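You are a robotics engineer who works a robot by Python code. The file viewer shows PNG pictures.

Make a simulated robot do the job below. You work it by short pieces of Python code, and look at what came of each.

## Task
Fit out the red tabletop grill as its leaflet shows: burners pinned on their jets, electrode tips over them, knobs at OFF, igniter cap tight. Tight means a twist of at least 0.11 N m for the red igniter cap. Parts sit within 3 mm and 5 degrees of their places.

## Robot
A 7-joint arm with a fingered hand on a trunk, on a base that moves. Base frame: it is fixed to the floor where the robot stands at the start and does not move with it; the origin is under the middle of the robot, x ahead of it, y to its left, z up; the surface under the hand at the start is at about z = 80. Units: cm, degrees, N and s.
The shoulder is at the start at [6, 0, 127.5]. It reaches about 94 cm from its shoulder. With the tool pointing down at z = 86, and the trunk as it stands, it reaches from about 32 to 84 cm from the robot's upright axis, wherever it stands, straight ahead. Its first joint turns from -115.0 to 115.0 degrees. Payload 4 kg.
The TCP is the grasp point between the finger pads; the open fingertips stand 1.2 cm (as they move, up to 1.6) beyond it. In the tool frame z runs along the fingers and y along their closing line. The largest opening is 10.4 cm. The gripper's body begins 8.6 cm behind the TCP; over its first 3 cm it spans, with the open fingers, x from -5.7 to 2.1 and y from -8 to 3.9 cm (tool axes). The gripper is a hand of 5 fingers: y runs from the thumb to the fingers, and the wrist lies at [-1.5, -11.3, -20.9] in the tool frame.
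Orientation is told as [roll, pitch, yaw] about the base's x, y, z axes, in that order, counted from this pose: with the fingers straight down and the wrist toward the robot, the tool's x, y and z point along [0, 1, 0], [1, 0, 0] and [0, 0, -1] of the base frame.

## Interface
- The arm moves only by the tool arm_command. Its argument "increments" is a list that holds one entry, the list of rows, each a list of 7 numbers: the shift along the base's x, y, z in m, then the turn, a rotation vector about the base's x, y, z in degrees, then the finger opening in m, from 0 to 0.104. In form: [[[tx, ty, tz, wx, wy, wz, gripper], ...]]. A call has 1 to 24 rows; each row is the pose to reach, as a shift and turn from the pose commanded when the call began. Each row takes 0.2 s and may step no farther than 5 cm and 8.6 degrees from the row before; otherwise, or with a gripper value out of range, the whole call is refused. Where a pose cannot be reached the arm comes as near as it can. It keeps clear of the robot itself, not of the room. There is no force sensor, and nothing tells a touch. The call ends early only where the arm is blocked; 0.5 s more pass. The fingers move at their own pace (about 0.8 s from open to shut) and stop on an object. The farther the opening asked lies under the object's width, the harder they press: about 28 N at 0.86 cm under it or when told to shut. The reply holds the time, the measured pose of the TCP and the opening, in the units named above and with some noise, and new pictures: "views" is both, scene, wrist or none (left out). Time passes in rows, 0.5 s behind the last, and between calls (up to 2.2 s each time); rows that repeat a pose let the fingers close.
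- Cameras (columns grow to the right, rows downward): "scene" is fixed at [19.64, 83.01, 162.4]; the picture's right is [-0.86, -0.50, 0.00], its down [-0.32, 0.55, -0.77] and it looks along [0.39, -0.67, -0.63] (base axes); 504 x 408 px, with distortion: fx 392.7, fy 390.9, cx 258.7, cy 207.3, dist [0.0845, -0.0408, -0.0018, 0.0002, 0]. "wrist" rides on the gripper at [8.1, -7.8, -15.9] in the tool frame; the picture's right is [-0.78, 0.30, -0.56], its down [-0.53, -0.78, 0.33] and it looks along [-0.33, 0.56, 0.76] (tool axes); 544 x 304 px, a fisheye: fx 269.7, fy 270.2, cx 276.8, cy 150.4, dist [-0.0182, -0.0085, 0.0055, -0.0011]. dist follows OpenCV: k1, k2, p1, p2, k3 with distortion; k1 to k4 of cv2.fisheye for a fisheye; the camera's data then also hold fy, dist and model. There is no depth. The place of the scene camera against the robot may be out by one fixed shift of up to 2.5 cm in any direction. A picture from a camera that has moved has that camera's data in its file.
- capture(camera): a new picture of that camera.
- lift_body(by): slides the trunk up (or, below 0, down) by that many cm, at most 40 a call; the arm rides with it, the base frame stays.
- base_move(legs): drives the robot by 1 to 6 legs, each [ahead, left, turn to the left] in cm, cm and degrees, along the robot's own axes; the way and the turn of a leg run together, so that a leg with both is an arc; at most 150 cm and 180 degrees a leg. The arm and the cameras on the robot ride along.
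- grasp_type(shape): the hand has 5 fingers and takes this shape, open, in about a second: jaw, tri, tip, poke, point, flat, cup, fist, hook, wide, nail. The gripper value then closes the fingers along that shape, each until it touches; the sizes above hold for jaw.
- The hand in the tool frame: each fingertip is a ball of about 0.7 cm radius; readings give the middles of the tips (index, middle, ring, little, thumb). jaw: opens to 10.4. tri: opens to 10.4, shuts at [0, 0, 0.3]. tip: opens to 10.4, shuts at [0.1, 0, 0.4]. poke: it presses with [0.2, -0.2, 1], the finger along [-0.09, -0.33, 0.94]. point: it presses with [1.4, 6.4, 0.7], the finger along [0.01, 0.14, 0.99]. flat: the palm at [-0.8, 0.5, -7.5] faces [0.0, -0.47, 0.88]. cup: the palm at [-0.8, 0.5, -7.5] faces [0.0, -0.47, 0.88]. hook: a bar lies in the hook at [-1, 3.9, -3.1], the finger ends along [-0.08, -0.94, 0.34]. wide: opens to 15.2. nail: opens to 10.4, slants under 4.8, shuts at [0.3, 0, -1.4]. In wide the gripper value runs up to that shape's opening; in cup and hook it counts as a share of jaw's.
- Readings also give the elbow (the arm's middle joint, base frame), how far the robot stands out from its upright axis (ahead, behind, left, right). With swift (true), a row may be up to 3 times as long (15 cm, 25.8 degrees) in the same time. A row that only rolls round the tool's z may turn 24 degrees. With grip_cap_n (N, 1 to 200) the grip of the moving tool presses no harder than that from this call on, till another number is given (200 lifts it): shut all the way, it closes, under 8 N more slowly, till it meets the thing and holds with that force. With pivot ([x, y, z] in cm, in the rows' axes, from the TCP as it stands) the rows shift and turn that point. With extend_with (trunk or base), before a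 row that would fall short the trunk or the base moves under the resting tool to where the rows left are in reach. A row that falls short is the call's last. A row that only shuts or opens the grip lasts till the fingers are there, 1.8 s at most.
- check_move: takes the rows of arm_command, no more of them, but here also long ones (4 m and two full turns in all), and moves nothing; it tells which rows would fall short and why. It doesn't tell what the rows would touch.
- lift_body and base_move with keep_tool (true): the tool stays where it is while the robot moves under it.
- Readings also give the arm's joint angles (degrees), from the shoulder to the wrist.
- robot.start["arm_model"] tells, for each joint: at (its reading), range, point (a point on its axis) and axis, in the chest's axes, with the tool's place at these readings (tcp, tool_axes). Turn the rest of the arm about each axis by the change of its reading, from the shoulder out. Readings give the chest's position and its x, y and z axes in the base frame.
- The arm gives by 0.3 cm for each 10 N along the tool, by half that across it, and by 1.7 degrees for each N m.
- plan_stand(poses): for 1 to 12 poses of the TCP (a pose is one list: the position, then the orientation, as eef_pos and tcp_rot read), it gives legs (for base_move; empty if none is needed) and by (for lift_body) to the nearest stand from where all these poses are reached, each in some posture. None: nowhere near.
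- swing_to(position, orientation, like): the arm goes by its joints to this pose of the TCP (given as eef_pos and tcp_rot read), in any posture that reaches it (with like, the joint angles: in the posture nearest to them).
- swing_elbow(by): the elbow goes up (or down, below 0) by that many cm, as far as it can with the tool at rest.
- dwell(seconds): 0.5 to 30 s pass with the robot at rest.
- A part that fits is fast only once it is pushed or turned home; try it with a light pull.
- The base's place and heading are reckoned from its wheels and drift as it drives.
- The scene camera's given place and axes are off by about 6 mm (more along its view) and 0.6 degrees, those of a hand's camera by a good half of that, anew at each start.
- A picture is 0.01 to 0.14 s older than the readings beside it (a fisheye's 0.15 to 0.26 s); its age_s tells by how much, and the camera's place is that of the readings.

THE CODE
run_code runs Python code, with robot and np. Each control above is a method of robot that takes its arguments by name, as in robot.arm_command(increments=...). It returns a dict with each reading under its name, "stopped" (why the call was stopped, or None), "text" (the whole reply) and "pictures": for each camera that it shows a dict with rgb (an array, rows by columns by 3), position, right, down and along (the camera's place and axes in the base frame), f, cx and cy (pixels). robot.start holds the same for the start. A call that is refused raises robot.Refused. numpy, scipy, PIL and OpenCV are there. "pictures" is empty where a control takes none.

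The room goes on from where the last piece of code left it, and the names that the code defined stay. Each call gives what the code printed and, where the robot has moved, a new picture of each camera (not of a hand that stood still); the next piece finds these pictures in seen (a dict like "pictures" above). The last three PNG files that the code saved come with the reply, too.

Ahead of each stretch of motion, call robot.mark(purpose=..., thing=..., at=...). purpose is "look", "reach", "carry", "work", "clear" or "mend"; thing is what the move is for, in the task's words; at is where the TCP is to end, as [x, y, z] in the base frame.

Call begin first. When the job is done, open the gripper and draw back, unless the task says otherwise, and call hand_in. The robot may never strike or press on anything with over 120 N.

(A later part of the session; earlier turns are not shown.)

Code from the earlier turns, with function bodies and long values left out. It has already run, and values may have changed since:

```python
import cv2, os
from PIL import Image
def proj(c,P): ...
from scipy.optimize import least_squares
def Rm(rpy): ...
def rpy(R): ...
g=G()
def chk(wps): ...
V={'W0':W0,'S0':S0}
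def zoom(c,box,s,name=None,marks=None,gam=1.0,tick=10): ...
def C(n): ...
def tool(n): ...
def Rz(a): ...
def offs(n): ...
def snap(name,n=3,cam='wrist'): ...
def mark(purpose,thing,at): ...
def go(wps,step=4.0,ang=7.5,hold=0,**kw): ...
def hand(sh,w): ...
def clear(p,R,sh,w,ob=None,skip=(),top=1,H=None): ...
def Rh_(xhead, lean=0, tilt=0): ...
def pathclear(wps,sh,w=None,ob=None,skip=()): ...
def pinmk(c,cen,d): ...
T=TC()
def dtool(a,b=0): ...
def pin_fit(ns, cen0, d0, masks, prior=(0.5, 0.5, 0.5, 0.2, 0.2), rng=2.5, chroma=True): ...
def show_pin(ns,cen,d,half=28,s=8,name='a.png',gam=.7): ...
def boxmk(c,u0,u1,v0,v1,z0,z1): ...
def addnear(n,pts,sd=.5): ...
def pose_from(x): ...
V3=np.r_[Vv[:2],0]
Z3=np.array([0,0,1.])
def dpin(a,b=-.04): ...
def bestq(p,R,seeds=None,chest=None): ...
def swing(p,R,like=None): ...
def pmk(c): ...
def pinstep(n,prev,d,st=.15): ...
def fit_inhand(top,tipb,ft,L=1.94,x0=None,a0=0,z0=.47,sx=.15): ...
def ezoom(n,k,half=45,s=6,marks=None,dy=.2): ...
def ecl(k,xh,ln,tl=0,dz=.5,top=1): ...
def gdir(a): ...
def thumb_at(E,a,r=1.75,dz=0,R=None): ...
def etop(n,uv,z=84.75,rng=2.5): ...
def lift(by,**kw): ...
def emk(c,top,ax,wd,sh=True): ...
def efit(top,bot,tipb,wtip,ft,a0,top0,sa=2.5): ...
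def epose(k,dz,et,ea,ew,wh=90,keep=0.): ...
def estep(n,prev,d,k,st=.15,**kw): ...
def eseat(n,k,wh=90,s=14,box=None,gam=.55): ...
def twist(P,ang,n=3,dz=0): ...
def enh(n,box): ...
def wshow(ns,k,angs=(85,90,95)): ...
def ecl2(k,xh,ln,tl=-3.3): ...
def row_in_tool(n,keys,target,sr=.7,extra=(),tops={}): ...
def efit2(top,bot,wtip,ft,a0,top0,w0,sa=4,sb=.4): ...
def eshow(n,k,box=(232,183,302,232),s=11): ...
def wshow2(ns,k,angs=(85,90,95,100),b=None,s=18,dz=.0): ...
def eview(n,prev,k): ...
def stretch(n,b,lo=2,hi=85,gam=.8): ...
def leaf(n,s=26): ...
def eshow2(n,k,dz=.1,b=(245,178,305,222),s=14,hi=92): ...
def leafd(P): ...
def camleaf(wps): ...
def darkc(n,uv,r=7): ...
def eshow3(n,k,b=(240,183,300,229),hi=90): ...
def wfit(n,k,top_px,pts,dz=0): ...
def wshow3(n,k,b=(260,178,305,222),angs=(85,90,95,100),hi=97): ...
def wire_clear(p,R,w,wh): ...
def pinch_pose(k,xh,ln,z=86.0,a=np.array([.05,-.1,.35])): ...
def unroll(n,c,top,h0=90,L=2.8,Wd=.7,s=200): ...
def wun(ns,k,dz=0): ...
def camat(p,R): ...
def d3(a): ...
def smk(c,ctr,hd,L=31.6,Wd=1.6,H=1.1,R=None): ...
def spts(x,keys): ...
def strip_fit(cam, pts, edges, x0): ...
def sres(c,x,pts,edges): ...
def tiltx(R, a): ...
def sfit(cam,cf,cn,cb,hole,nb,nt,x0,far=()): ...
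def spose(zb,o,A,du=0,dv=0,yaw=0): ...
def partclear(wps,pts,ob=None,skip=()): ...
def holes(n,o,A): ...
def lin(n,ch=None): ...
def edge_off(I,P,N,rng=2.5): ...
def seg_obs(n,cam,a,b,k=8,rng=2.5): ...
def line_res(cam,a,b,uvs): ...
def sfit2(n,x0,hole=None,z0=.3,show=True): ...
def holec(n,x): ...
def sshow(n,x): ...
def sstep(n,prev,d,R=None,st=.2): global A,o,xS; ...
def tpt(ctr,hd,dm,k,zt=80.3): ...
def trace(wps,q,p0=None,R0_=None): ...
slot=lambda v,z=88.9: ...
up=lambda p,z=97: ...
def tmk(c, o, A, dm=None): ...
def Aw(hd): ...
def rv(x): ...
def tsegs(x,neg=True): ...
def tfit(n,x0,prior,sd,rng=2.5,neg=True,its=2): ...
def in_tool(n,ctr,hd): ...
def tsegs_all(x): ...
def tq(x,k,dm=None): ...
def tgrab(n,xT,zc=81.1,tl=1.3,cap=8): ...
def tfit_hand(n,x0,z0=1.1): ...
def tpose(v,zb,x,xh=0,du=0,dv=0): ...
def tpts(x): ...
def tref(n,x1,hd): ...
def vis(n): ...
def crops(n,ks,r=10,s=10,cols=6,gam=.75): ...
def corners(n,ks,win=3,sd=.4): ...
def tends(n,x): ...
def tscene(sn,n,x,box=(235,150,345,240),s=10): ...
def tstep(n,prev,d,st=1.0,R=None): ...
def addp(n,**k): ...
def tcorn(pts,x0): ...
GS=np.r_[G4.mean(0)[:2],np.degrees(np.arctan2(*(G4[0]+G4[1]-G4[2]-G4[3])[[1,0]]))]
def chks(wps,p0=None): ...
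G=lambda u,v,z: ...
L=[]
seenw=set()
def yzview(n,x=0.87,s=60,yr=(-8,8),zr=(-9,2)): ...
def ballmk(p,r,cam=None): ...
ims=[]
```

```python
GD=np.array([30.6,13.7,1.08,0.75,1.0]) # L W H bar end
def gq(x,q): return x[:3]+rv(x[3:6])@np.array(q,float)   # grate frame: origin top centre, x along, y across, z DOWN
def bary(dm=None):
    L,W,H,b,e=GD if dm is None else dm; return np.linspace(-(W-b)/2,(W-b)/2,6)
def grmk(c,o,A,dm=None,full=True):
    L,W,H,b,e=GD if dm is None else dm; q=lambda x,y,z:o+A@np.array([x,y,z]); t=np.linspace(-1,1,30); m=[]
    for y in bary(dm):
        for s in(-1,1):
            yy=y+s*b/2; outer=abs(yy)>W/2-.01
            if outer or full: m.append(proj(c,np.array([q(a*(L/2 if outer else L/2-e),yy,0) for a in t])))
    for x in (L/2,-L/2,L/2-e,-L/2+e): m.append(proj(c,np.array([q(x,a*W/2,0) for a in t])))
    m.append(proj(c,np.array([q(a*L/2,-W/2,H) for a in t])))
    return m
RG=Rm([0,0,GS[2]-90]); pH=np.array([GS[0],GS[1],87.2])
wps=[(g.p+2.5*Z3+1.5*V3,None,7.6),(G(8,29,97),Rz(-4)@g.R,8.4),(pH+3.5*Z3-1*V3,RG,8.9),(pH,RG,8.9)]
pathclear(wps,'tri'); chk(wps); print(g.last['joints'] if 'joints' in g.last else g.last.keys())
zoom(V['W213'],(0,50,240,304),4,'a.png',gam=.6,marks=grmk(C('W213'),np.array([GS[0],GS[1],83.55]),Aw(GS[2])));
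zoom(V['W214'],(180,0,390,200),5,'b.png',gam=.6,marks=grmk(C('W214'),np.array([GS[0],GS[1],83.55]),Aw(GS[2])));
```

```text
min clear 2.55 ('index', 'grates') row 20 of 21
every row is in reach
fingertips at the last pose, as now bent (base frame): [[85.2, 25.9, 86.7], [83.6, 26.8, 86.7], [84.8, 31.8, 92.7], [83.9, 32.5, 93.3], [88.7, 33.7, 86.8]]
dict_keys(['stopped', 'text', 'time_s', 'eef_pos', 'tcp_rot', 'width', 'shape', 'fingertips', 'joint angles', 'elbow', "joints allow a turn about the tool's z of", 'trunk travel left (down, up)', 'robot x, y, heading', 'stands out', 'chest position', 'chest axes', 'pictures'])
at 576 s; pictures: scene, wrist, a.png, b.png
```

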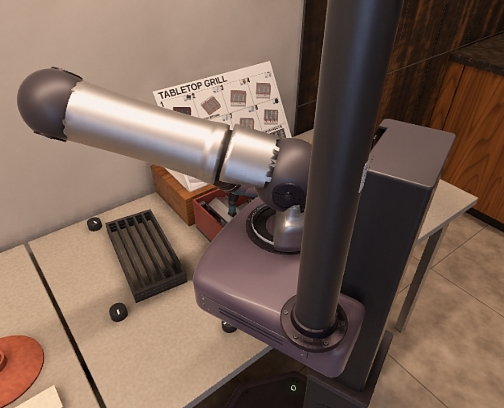

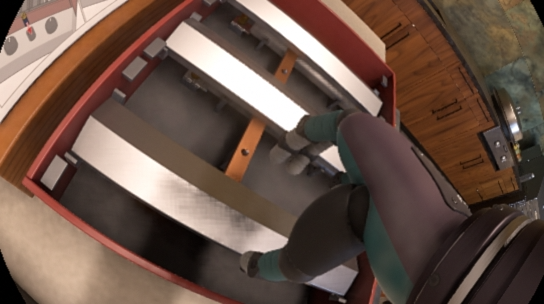

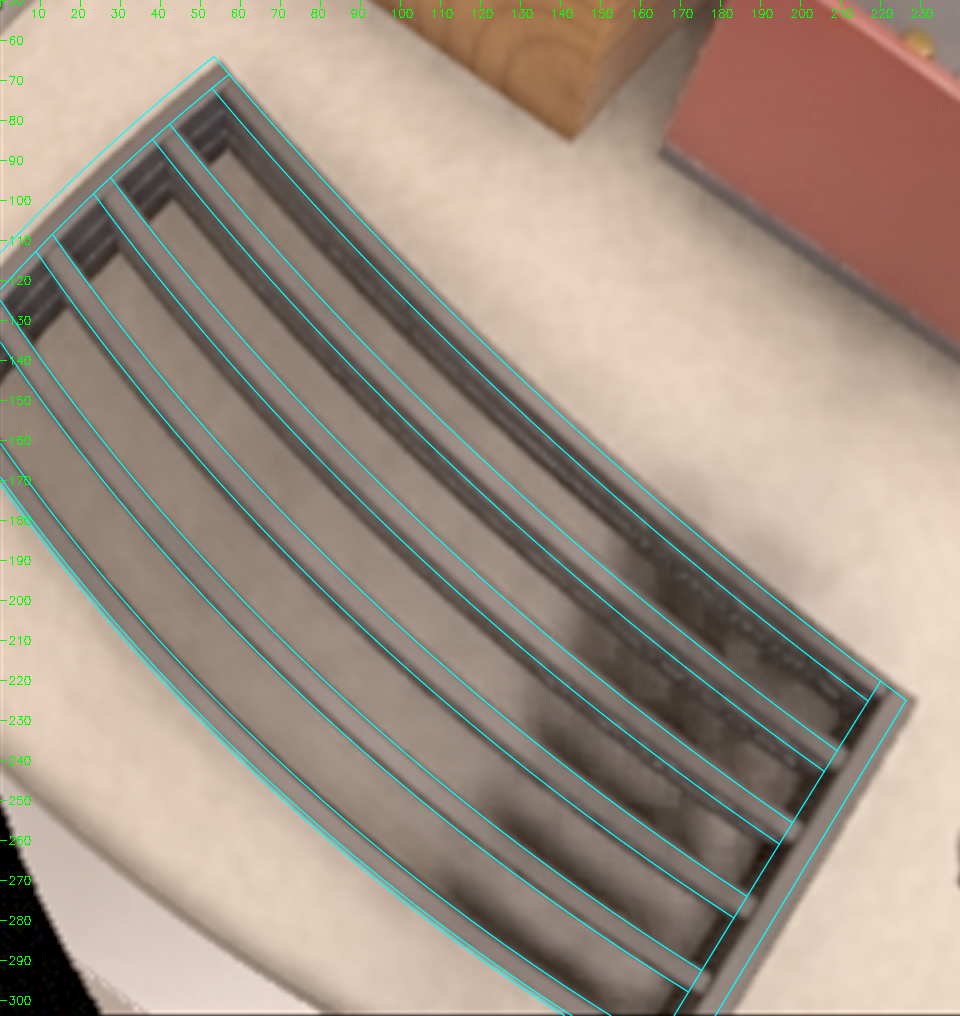

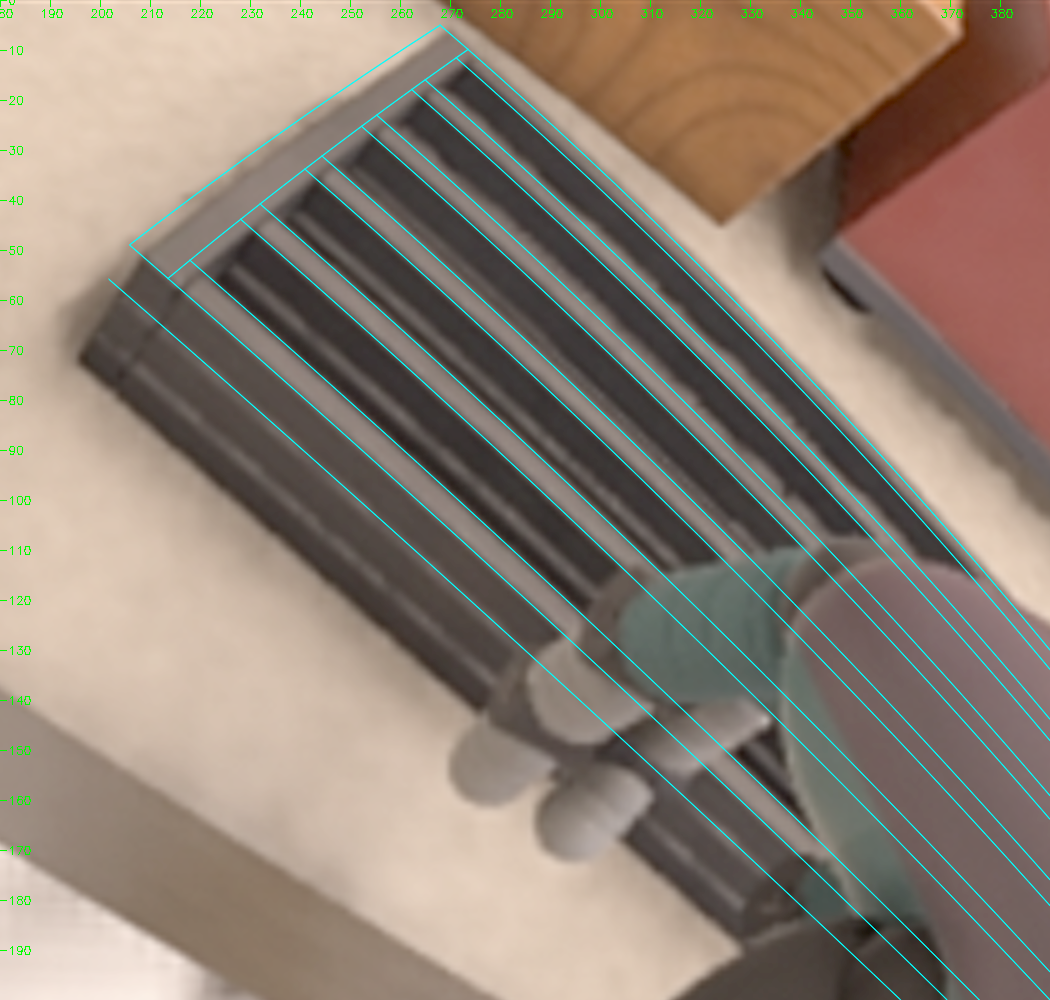

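```python
GS[:2]-=0.35*d3(GS[2])[:2]
pH=np.array([GS[0],GS[1],86.6])
mark('reach','grate',[GS[0],GS[1],83.4])
wps=[(g.p+2.5*Z3+1.5*V3,None,7.6),(G(8,29,97),Rz(-4)@g.R,8.4),(pH+3.5*Z3-1*V3,RG,8.9),(pH+1*Z3,RG,8.9,2.5),(pH,RG,8.9,1.5)]
go(wps,hold=1); snap('W222',3); print(np.array(g.last['fingertips'])[[0,1,4]].tolist())
zoom(V['W222'],(0,0,544,304),2.5,'a.png',gam=.6,tick=50,marks=grmk(C('W222'),np.array([GS[0],GS[1],83.55]),Aw(GS[2]),full=False));
```

```text
t 579.4 pos [86.   30.38 86.59] rot [  -0.2    0.3 -120.2] w 8.87 | cmd [85.97 30.33 86.6 ] [   0.     0.  -120.3] | q [-42.4, 98.5, -65.1, 76.4, 52.3, 65.6, 101.2] 
[[0.91, 5.16, 0.41], [-0.83, 5.16, 0.39], [-0.03, -5.25, 0.31]]
at 579 s; pictures: scene, wrist, a.png
```

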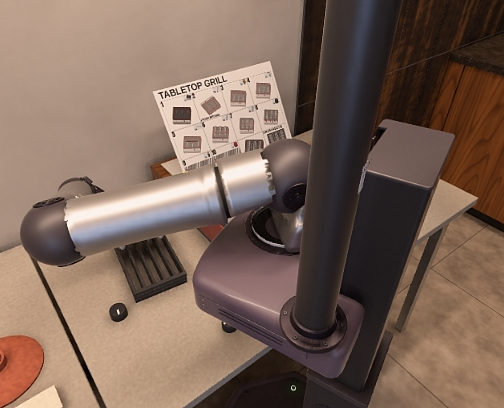

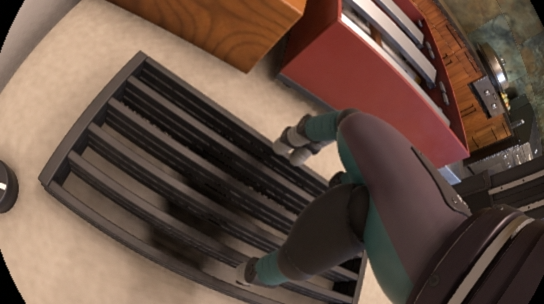

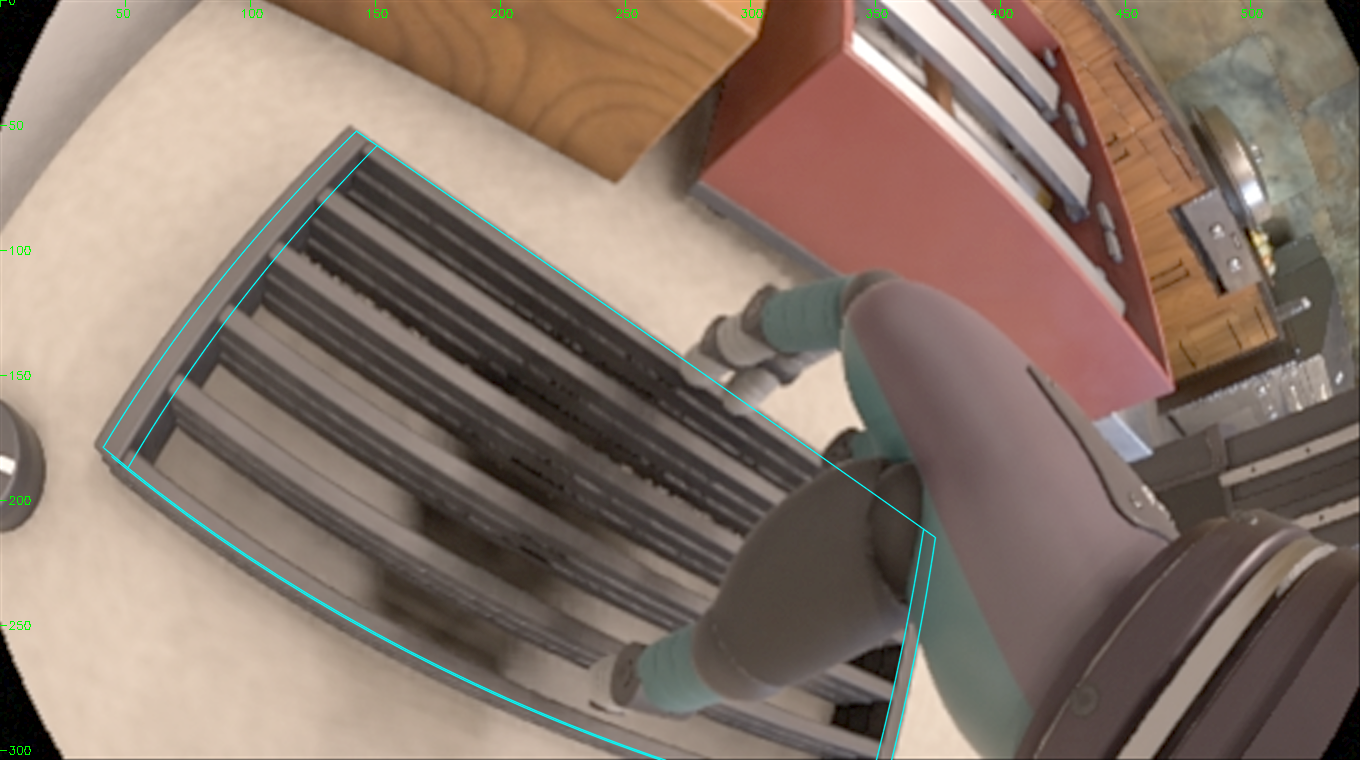

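```python
def handmask(uv,w=None):
    # True where the hand hides the scene
    poly=np.array([(270,148),(280,124),(300,112),(338,106),(365,105),(400,125),(470,205),(544,200),(544,304),(368,304),(366,252),(345,255),(320,280),(295,286),(250,290),(232,284),(232,258),(272,246),(290,208),(322,186),(324,172),(292,170)],np.float32)
    return np.array([cv2.pointPolygonTest(poly,(float(a),float(b)),True)>-2 for a,b in uv])
def grsegs(x,dm):
    L,W,H,b,e=dm; S=[]
    S.append((gq(x,(L/2-1,W/2,0)),gq(x,(-L/2+1,W/2,0)),24))
    S.append((gq(x,(L/2-1,-W/2,0)),gq(x,(-L/2+1,-W/2,0)),24))
    S.append((gq(x,(L/2,-W/2+.5,0)),gq(x,(L/2,W/2-.5,0)),14))
    S.append((gq(x,(-L/2,-W/2+.5,0)),gq(x,(-L/2,W/2-.5,0)),24))
    for y in bary(dm)[1:]: S.append((gq(x,(L/2-2,y-b/2,0)),gq(x,(-L/2+2,y-b/2,0)),24))
    for y in bary(dm)[3:5]: S.append((gq(x,(L/2-2,y+b/2,0)),gq(x,(2,y+b/2,0)),10))
    return S
def grobs(n,x,dm,rng=2.5):
    ob=[]
    for a,b,k in grsegs(x,dm):
        u=seg_obs(n,T,a,b,k,rng)
        if len(u): u=u[~handmask(u)&(u[:,0]>4)&(u[:,1]<300)&(u[:,1]>3)]
        ob.append(u)
    return ob
def grfit(n,x0,sd=(.5,.5,.5,1.,1.,2.),free=False,rng=2.5,its=2,use=None):
    x=np.array(x0,float); dm=GD.copy()
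    for it in range(its):
        ob=grobs(n,x,dm,rng)
        if use is not None: ob=[u if i in use else u[:0] for i,u in enumerate(ob)]
        def f(y):
            d=dm.copy(); d[1]=y[6]; d[3]=y[7]
            return np.r_[np.concatenate([line_res(T,a,b,u)/.4 for (a,b,k),u in zip(grsegs(y[:6],d),ob)]),(y[:6]-x0)/sd,(y[6:]-GD[[1,3]])/(.2 if free else .001)]
        r=least_squares(f,np.r_[x,dm[1],dm[3]],loss='soft_l1'); x=r.x[:6]; dm[1]=r.x[6]; dm[3]=r.x[7]
    print(n,x.round(2),dm.round(2),'rms',np.sqrt((r.fun**2).mean()).round(2),[(len(u),round(float(np.median(line_res(T,a,b,u))),1)) if len(u) else None for (a,b,k),u in zip(grsegs(x,dm),ob)])
    zoom(V[n],(20,40,390,304),3.6,'a.png',gam=.6,tick=50,marks=grmk(T,x[:3],rv(x[3:]),dm)+[(q,(255,0,0)) for u in ob for q in u])
    return x
x0=in_tool('W222',np.array([GS[0],GS[1],83.55]),GS[2]); print(x0.round(2))
x0[:3]+=[.15,0,-.25]
xG=grfit('W222',x0,free=True,rng=3,its=3)
```

```text
[ 0.06  0.21  3.2  -0.25  0.26  0.17]
W222 [ 0.36  0.09  2.89 -0.87 -0.14  0.21] [30.6  13.63  1.08  0.58  1.  ] rms 1.13 [(13, -0.2), (14, -0.1), (14, 0.0), (6, 0.0), (17, 0.0), (18, -0.1), (15, -0.1), (16, -0.0), (13, 0.1), (10, 0.2), (10, 0.2)]
at 579 s; pictures: a.png
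```

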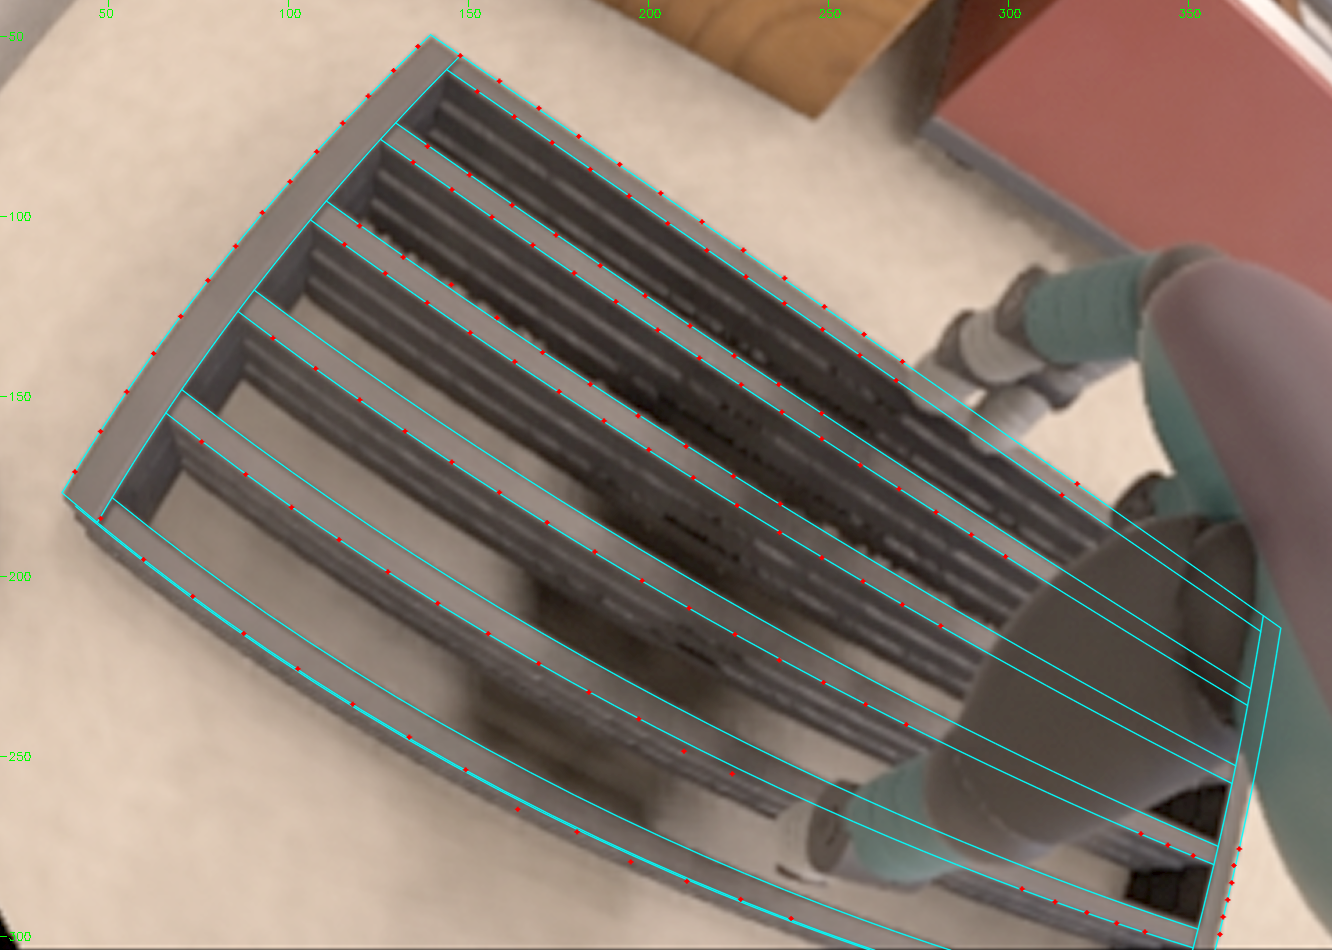

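```python
GD[1]=13.65; GD[3]=.6
def grdown(n,x,dep=.55,tl=None):
    p,R=tool(n); dp,dR=offs(n); ft=np.array(V[n]['rd']['fingertips']); ym=(ft[0,1]+ft[1,1])/4+ft[4,1]/2
    A=rv(x[3:6])@rv([-.5,0,0])      # wanted tool axes, in the present tool frame
    t=x[:3]+rv(x[3:6])@np.array([0,-ym,dep-.35])
    Rg=g.R@A; pg=g.p+R@t; print(pg.round(2),rpy(Rg).round(1)); return pg,Rg
pg,Rg=grdown('W222',xG,.6)
wps=[(pg+1.7*Z3,Rg,None,1.5),(pg,Rg,None,.7)]
go(wps,hold=1); snap('W223',3); print(np.array(g.last['fingertips'])[[0,1,4]].tolist())
xG=grfit('W223',np.array([0,-.04,-.25,.5,0,0]),rng=2.5,its=2)
```

```text
[86.21 30.05 83.46] [  -0.1   -1.4 -120.5]
t 580.9 pos [86.11 30.1  83.44] rot [  -0.4   -1.3 -120.5] w 8.86 | cmd [86.21 30.05 83.46] [  -0.1   -1.4 -120.5] | q [-40.5, 102.3, -64.1, 71.1, 51.7, 66.1, 105.2] 
[[0.91, 5.16, 0.41], [-0.83, 5.16, 0.39], [-0.03, -5.25, 0.31]]
W223 [ 0.05  0.01 -0.29  0.81  0.15 -0.19] [30.6  13.65  1.08  0.6   1.  ] rms 0.71 [(11, -0.1), (11, 0.1), (14, -0.0), None, (16, 0.0), (16, -0.1), (13, -0.2), (13, -0.1), (10, 0.1), (10, 0.3), (9, 0.2)]
at 581 s; pictures: scene, wrist, a.png
```

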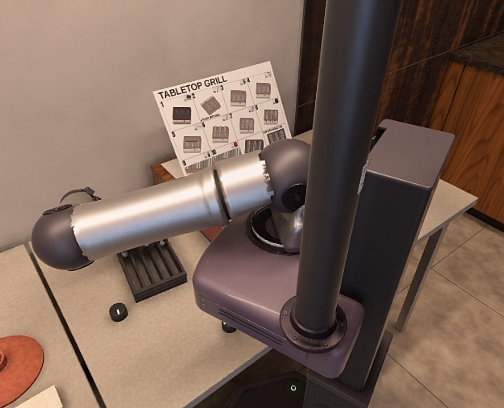

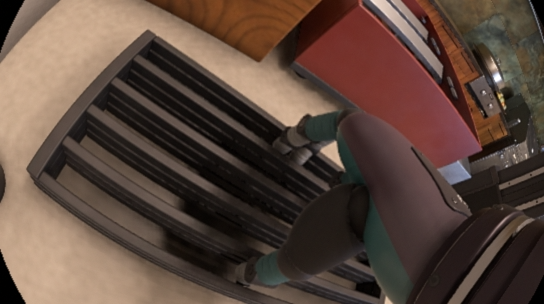

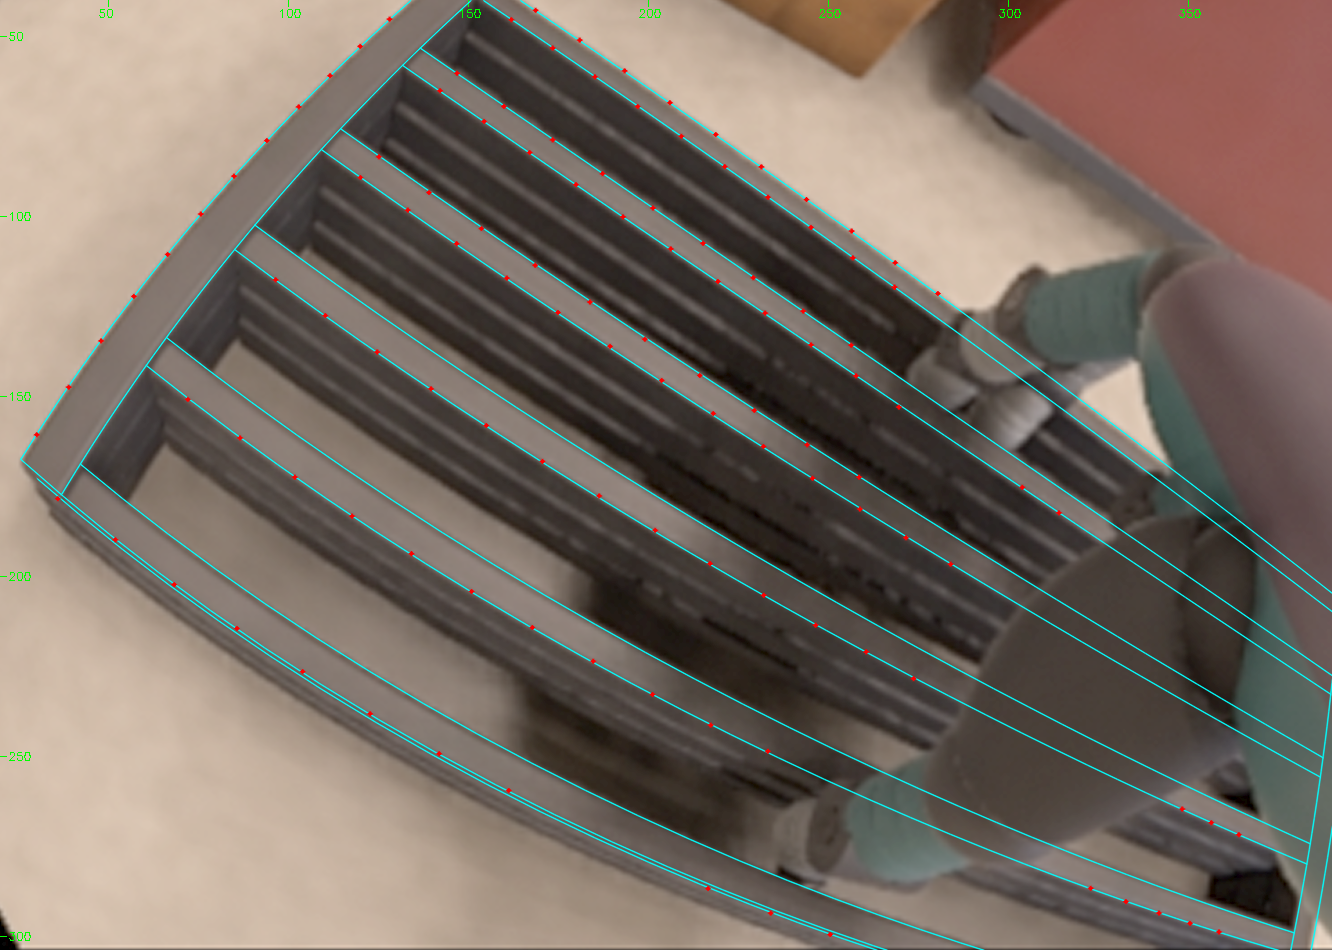

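```python
go([(None,None,0)],hold=2,grip_cap_n=12); print(np.array(g.last['fingertips'])[[0,1,4]].tolist())
mark('carry','grate',G(0,-14,91.7))
go([(g.p+0.8*Z3,None,None,.8),(g.p+3*Z3,None,None,1.2)],hold=1); snap('W224',3); print(np.array(g.last['fingertips'])[[0,1,4]].tolist())
xG=grfit('W224',xG,rng=3,its=3)
```

```text
t 582.4 pos [86.1  30.11 83.43] rot [  -0.4   -1.4 -120.5] w 8.23 | cmd [86.21 30.05 83.46] [  -0.1   -1.4 -120.5] | q [-40.5, 102.3, -64.1, 71.1, 51.7, 66.1, 105.2] 
[[0.87, 4.68, 0.39], [-0.8, 4.8, 0.38], [0.01, -4.83, 0.32]]
t 584.2 pos [86.16 30.07 86.34] rot [  -0.4   -1.3 -120.5] w 3.41 | cmd [86.21 30.05 86.46] [  -0.1   -1.4 -120.5] | q [-41.7, 99.4, -65.8, 74.4, 51.2, 67.4, 102.7] 
[[0.85, 2.42, 0.37], [-0.92, 2.43, 0.41], [-0.02, -2.33, 0.23]]
W224 [-0.42 -0.28 -1.15  0.99 -0.61 -0.01] [30.6  13.65  1.08  0.6   1.  ] rms 2.46 [(8, 0.5), (9, -0.1), (11, -0.1), None, (15, -0.0), (6, -1.4), (11, 0.5), (11, -0.8), (8, -0.8), (10, 0.2), (9, 0.3)]
at 585 s; pictures: scene, wrist, a.png
```

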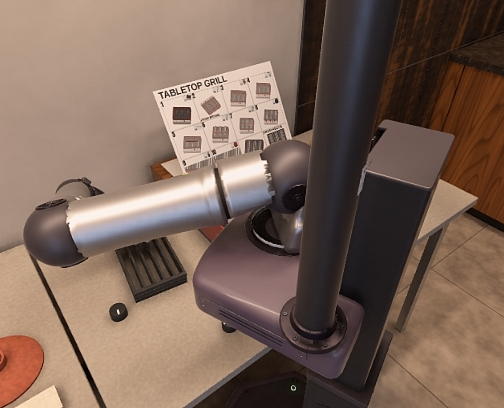

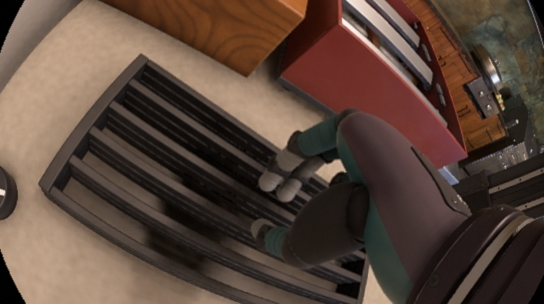

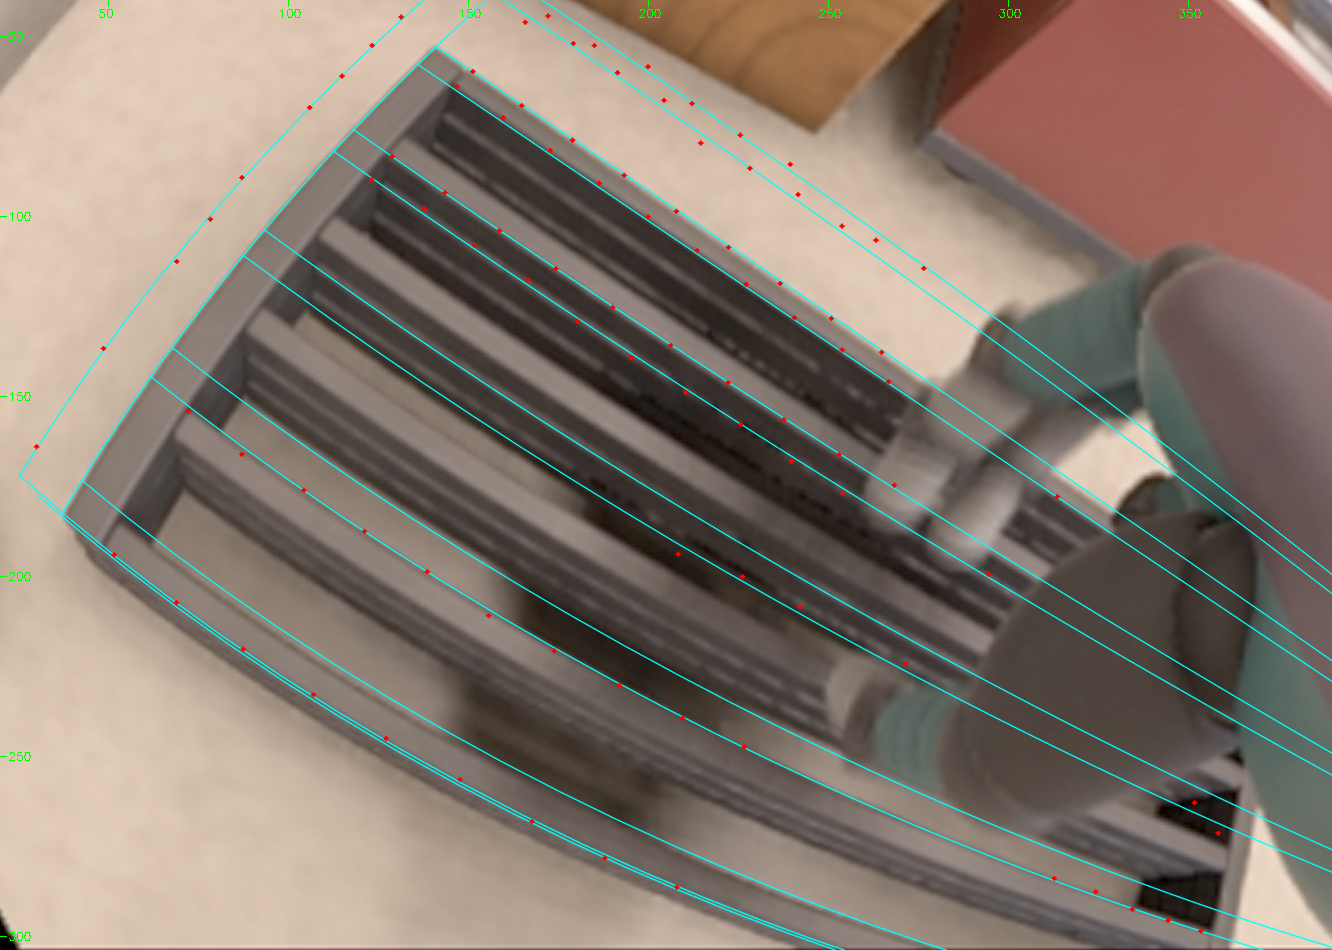

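```python
print(g.last['text'])
x0=np.array([0.05,0.0,2.6,.8,.15,-.19])
xG=grfit('W224',x0,rng=3,its=3)
snap('W225',3); print(V['W225']['rd']['width'])
Image.fromarray(np.hstack([zoom(V[n],(20,130,120,230),6,gam=.6) for n in('W222','W225')])).save('b.png')
snap('S225',3,'scene'); Image.fromarray(np.hstack([zoom(V[n],(100,230,200,320),6,gam=.6) for n in('S221','S225')])).save('c.png')
```

```text
time_s: 584.2
eef_pos: [86.42, 29.87, 86.34]
tcp_rot: [-0.4, -1.3, -120.8]
width: 3.41
shape: tri
fingertips: [[0.85, 2.42, 0.37], [-0.92, 2.43, 0.41], [-2.39, -0.81, -5.49], [-3.51, -0.86, -6.23], [-0.02, -2.33, 0.23]]
joint angles: [-41.7, 99.4, -65.8, 74.4, 51.2, 67.4, 102.7]
elbow: [65.67, 58.77, 122.24]
joints allow a turn about the tool's z of: [90.0, -150.0]
trunk travel left (down, up): [-86.3, 12.7]
robot x, y, heading: [33.65, 36.16, -0.6]
stands out: [63.2, 27.6, 30.8, 27.6]
chest position: [33.93, 36.58, 128.03]
chest axes: [[1.0, -0.0085, -0.0018], [0.0085, 1.0, -0.0013], [0.0018, 0.0013, 1.0]]
W224 [-0.03 -0.1   2.66  0.76  0.2  -0.25] [30.6  13.65  1.08  0.6   1.  ] rms 1.17 [(12, -0.1), (14, -0.1), (14, -0.0), (3, 0.1), (14, 0.0), (17, -0.1), (15, -0.1), (13, -0.1), (13, -0.0), (10, 0.3), (10, 0.4)]
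3.41
at 585 s; pictures: a.png, b.png, c.png
```

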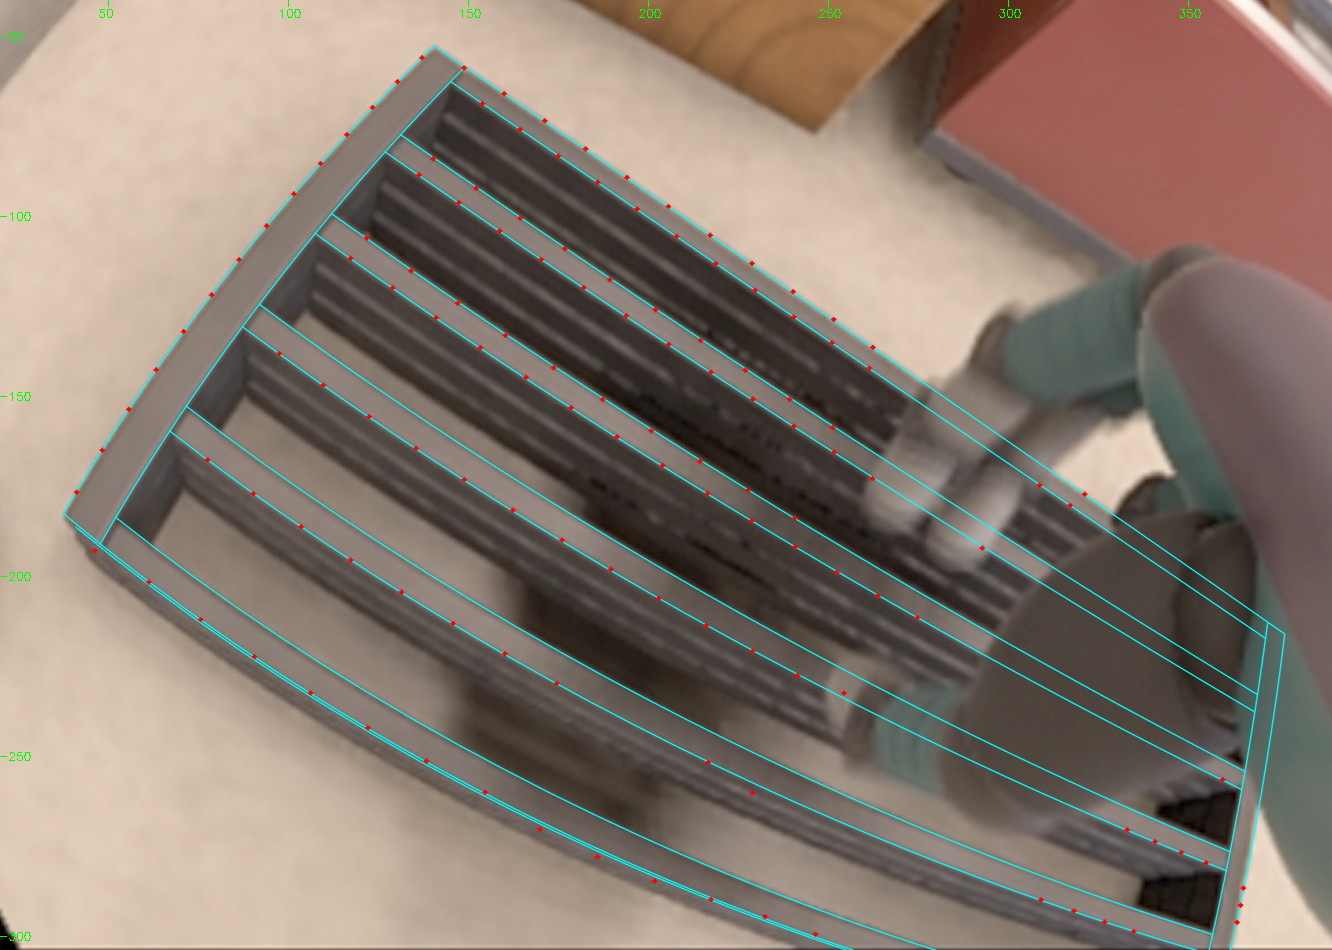

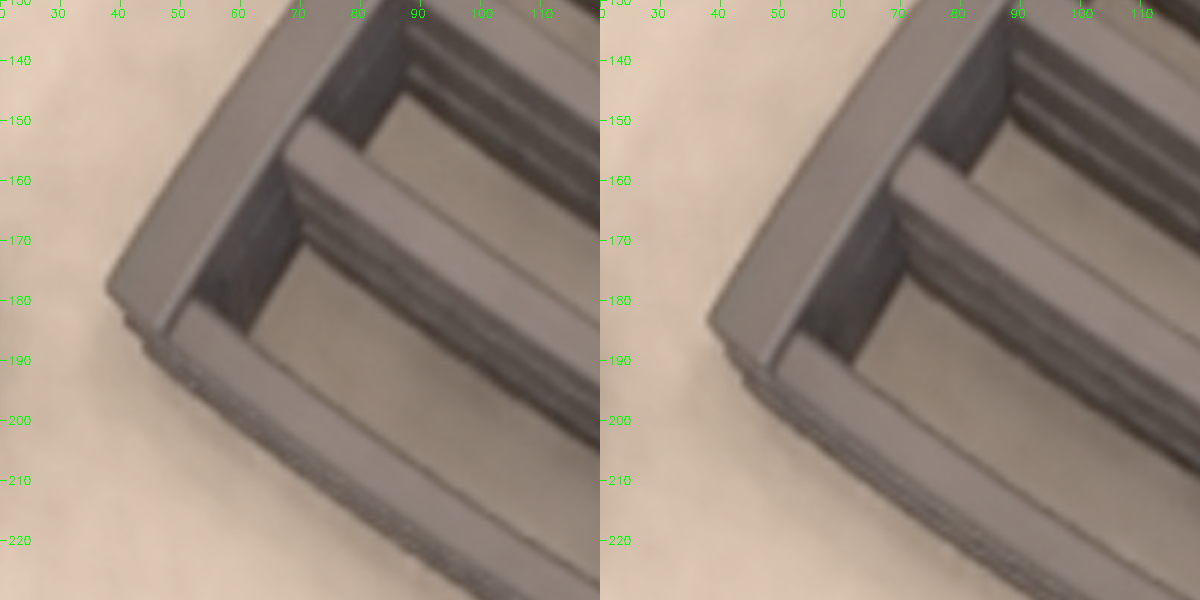

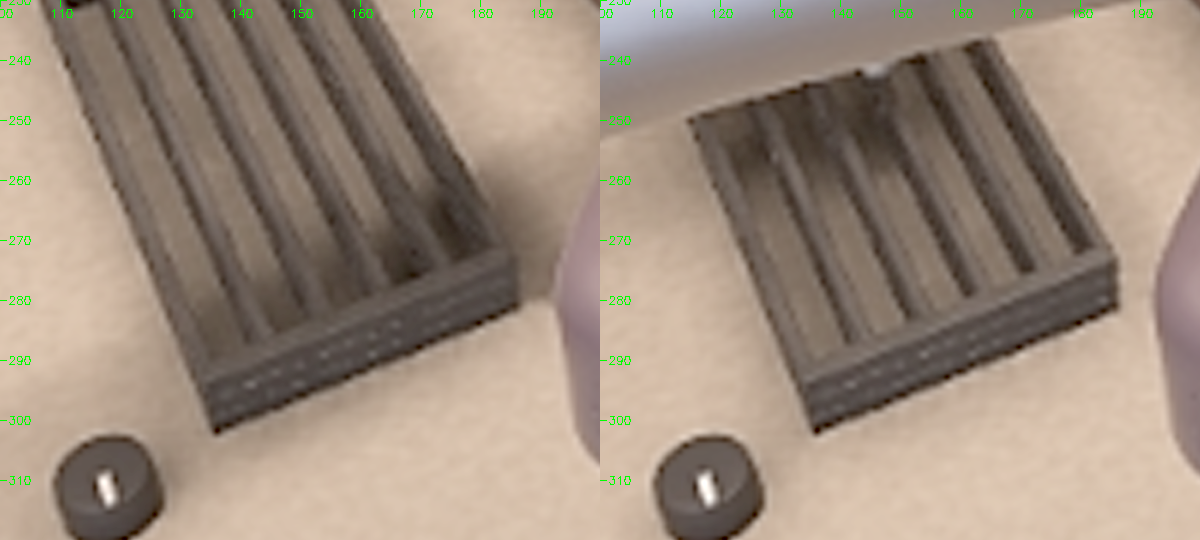

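```python
V['W224']['rd']['fingertips']=V['W223']['rd']['fingertips']
pg,Rg=grdown('W224',xG,.58)
mark('mend','grate',pg)
go([(None,None,8.9)],hold=1)
go([(pg+1.5*Z3,Rg,None,1.5),(pg,Rg,None,.7)],hold=1); snap('W226',2)
xG=grfit('W226',np.array([0,-.04,-.25,.5,0,0]),rng=2.5,its=2)
if abs(xG[1]+.04)<.15 and -.35<xG[2]<-.1:
    go([(None,None,0)],hold=3,grip_cap_n=28); print(np.array(g.last['fingertips'])[[0,1,4]].tolist())
    snap('W227',2); x1=grfit('W227',xG,rng=2.5,its=2)
```

```text
[86.15 30.07 83.57] [   0.1   -1.1 -120.2]
t 586.4 pos [86.16 30.08 86.33] rot [  -0.4   -1.3 -120.5] w 9.12 | cmd [86.21 30.05 86.46] [  -0.1   -1.4 -120.5] | q [-41.7, 99.4, -65.8, 74.3, 51.2, 67.4, 102.7] 
t 588.0 pos [86.21 30.07 83.47] rot [  -0.2   -1.  -120.1] w 9.12 | cmd [86.15 30.07 83.57] [   0.1   -1.1 -120.2] | q [-40.9, 101.9, -64.1, 71.9, 51.9, 65.4, 104.5] 
W226 [-0.03  0.05 -0.18  0.47 -0.1   0.29] [30.6  13.65  1.08  0.6   1.  ] rms 0.67 [(10, -0.1), (11, -0.0), (14, -0.0), None, (16, -0.0), (16, -0.1), (13, -0.1), (13, -0.1), (10, 0.1), (10, 0.3), (9, 0.0)]
t 589.4 pos [86.2  30.07 83.46] rot [  -0.2   -1.  -120.1] w 8.39 | cmd [86.15 30.07 83.57] [   0.1   -1.1 -120.2] | q [-40.9, 101.9, -64.1, 72.0, 51.9, 65.4, 104.4] 
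[[0.83, 4.71, 0.39], [-0.81, 4.7, 0.41], [0.01, -4.73, 0.43]]
W227 [ 0.03  0.   -0.22  0.41 -0.05  0.32] [30.6  13.65  1.08  0.6   1.  ] rms 0.68 [(10, -0.1), (10, 0.1), (14, -0.0), None, (16, -0.0), (16, -0.1), (13, -0.2), (13, -0.1), (10, 0.1), (10, 0.3), (9, 0.0)]
at 589 s; pictures: scene, wrist, a.png
```

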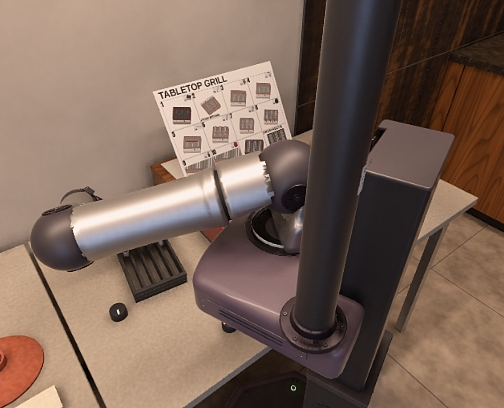

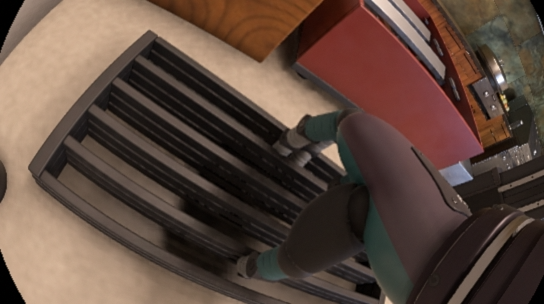

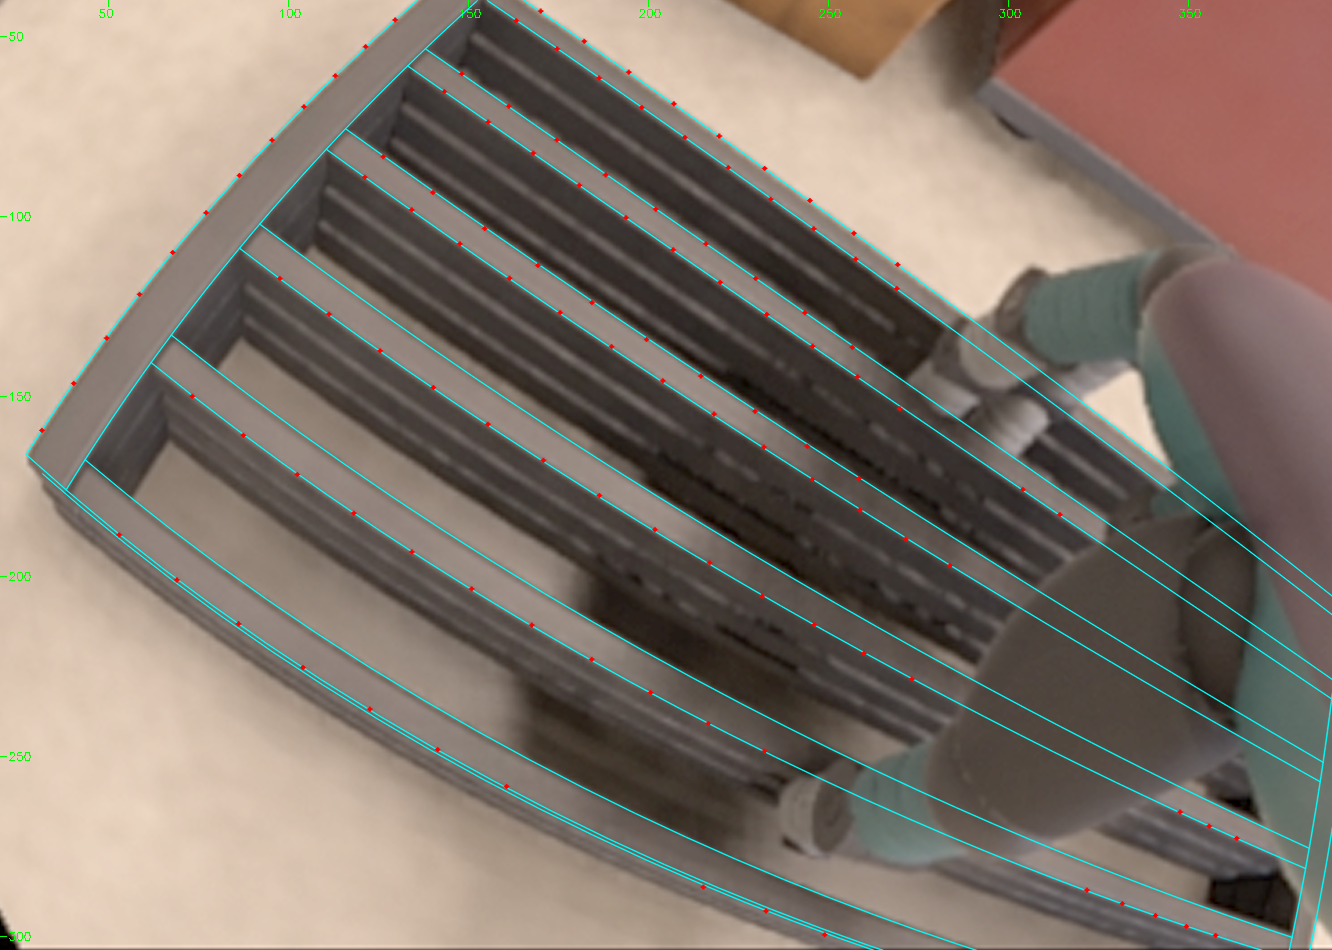

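```python
xG=x1
go([(g.p+0.9*Z3,None,None,.3)],hold=1); snap('W228',2); print(np.array(g.last['fingertips'])[[0,1,4]].tolist())
x2=grfit('W228',xG,rng=3,its=3)
Image.fromarray(np.hstack([zoom(V[n],(10,120,110,220),6,gam=.6) for n in('W227','W228')])).save('b.png')
```

```text
t 590.7 pos [86.08 30.12 83.92] rot [  -0.3   -1.  -120.1] w 8.42 | cmd [86.15 30.07 84.47] [   0.1   -1.1 -120.2] | q [-41.2, 101.3, -64.1, 73.0, 51.7, 65.3, 104.0] 
[[0.83, 4.71, 0.39], [-0.81, 4.7, 0.41], [0.01, -4.73, 0.43]]
W228 [ 0.03 -0.02 -0.16  0.42  0.89  0.51] [30.6  13.65  1.08  0.6   1.  ] rms 0.93 [(10, -0.1), (11, 0.1), (14, -0.0), None, (15, -0.0), (16, -0.1), (13, -0.2), (13, -0.1), (10, 0.0), (10, 0.3), (9, 0.2)]
at 591 s; pictures: scene, wrist, a.png, b.png
```

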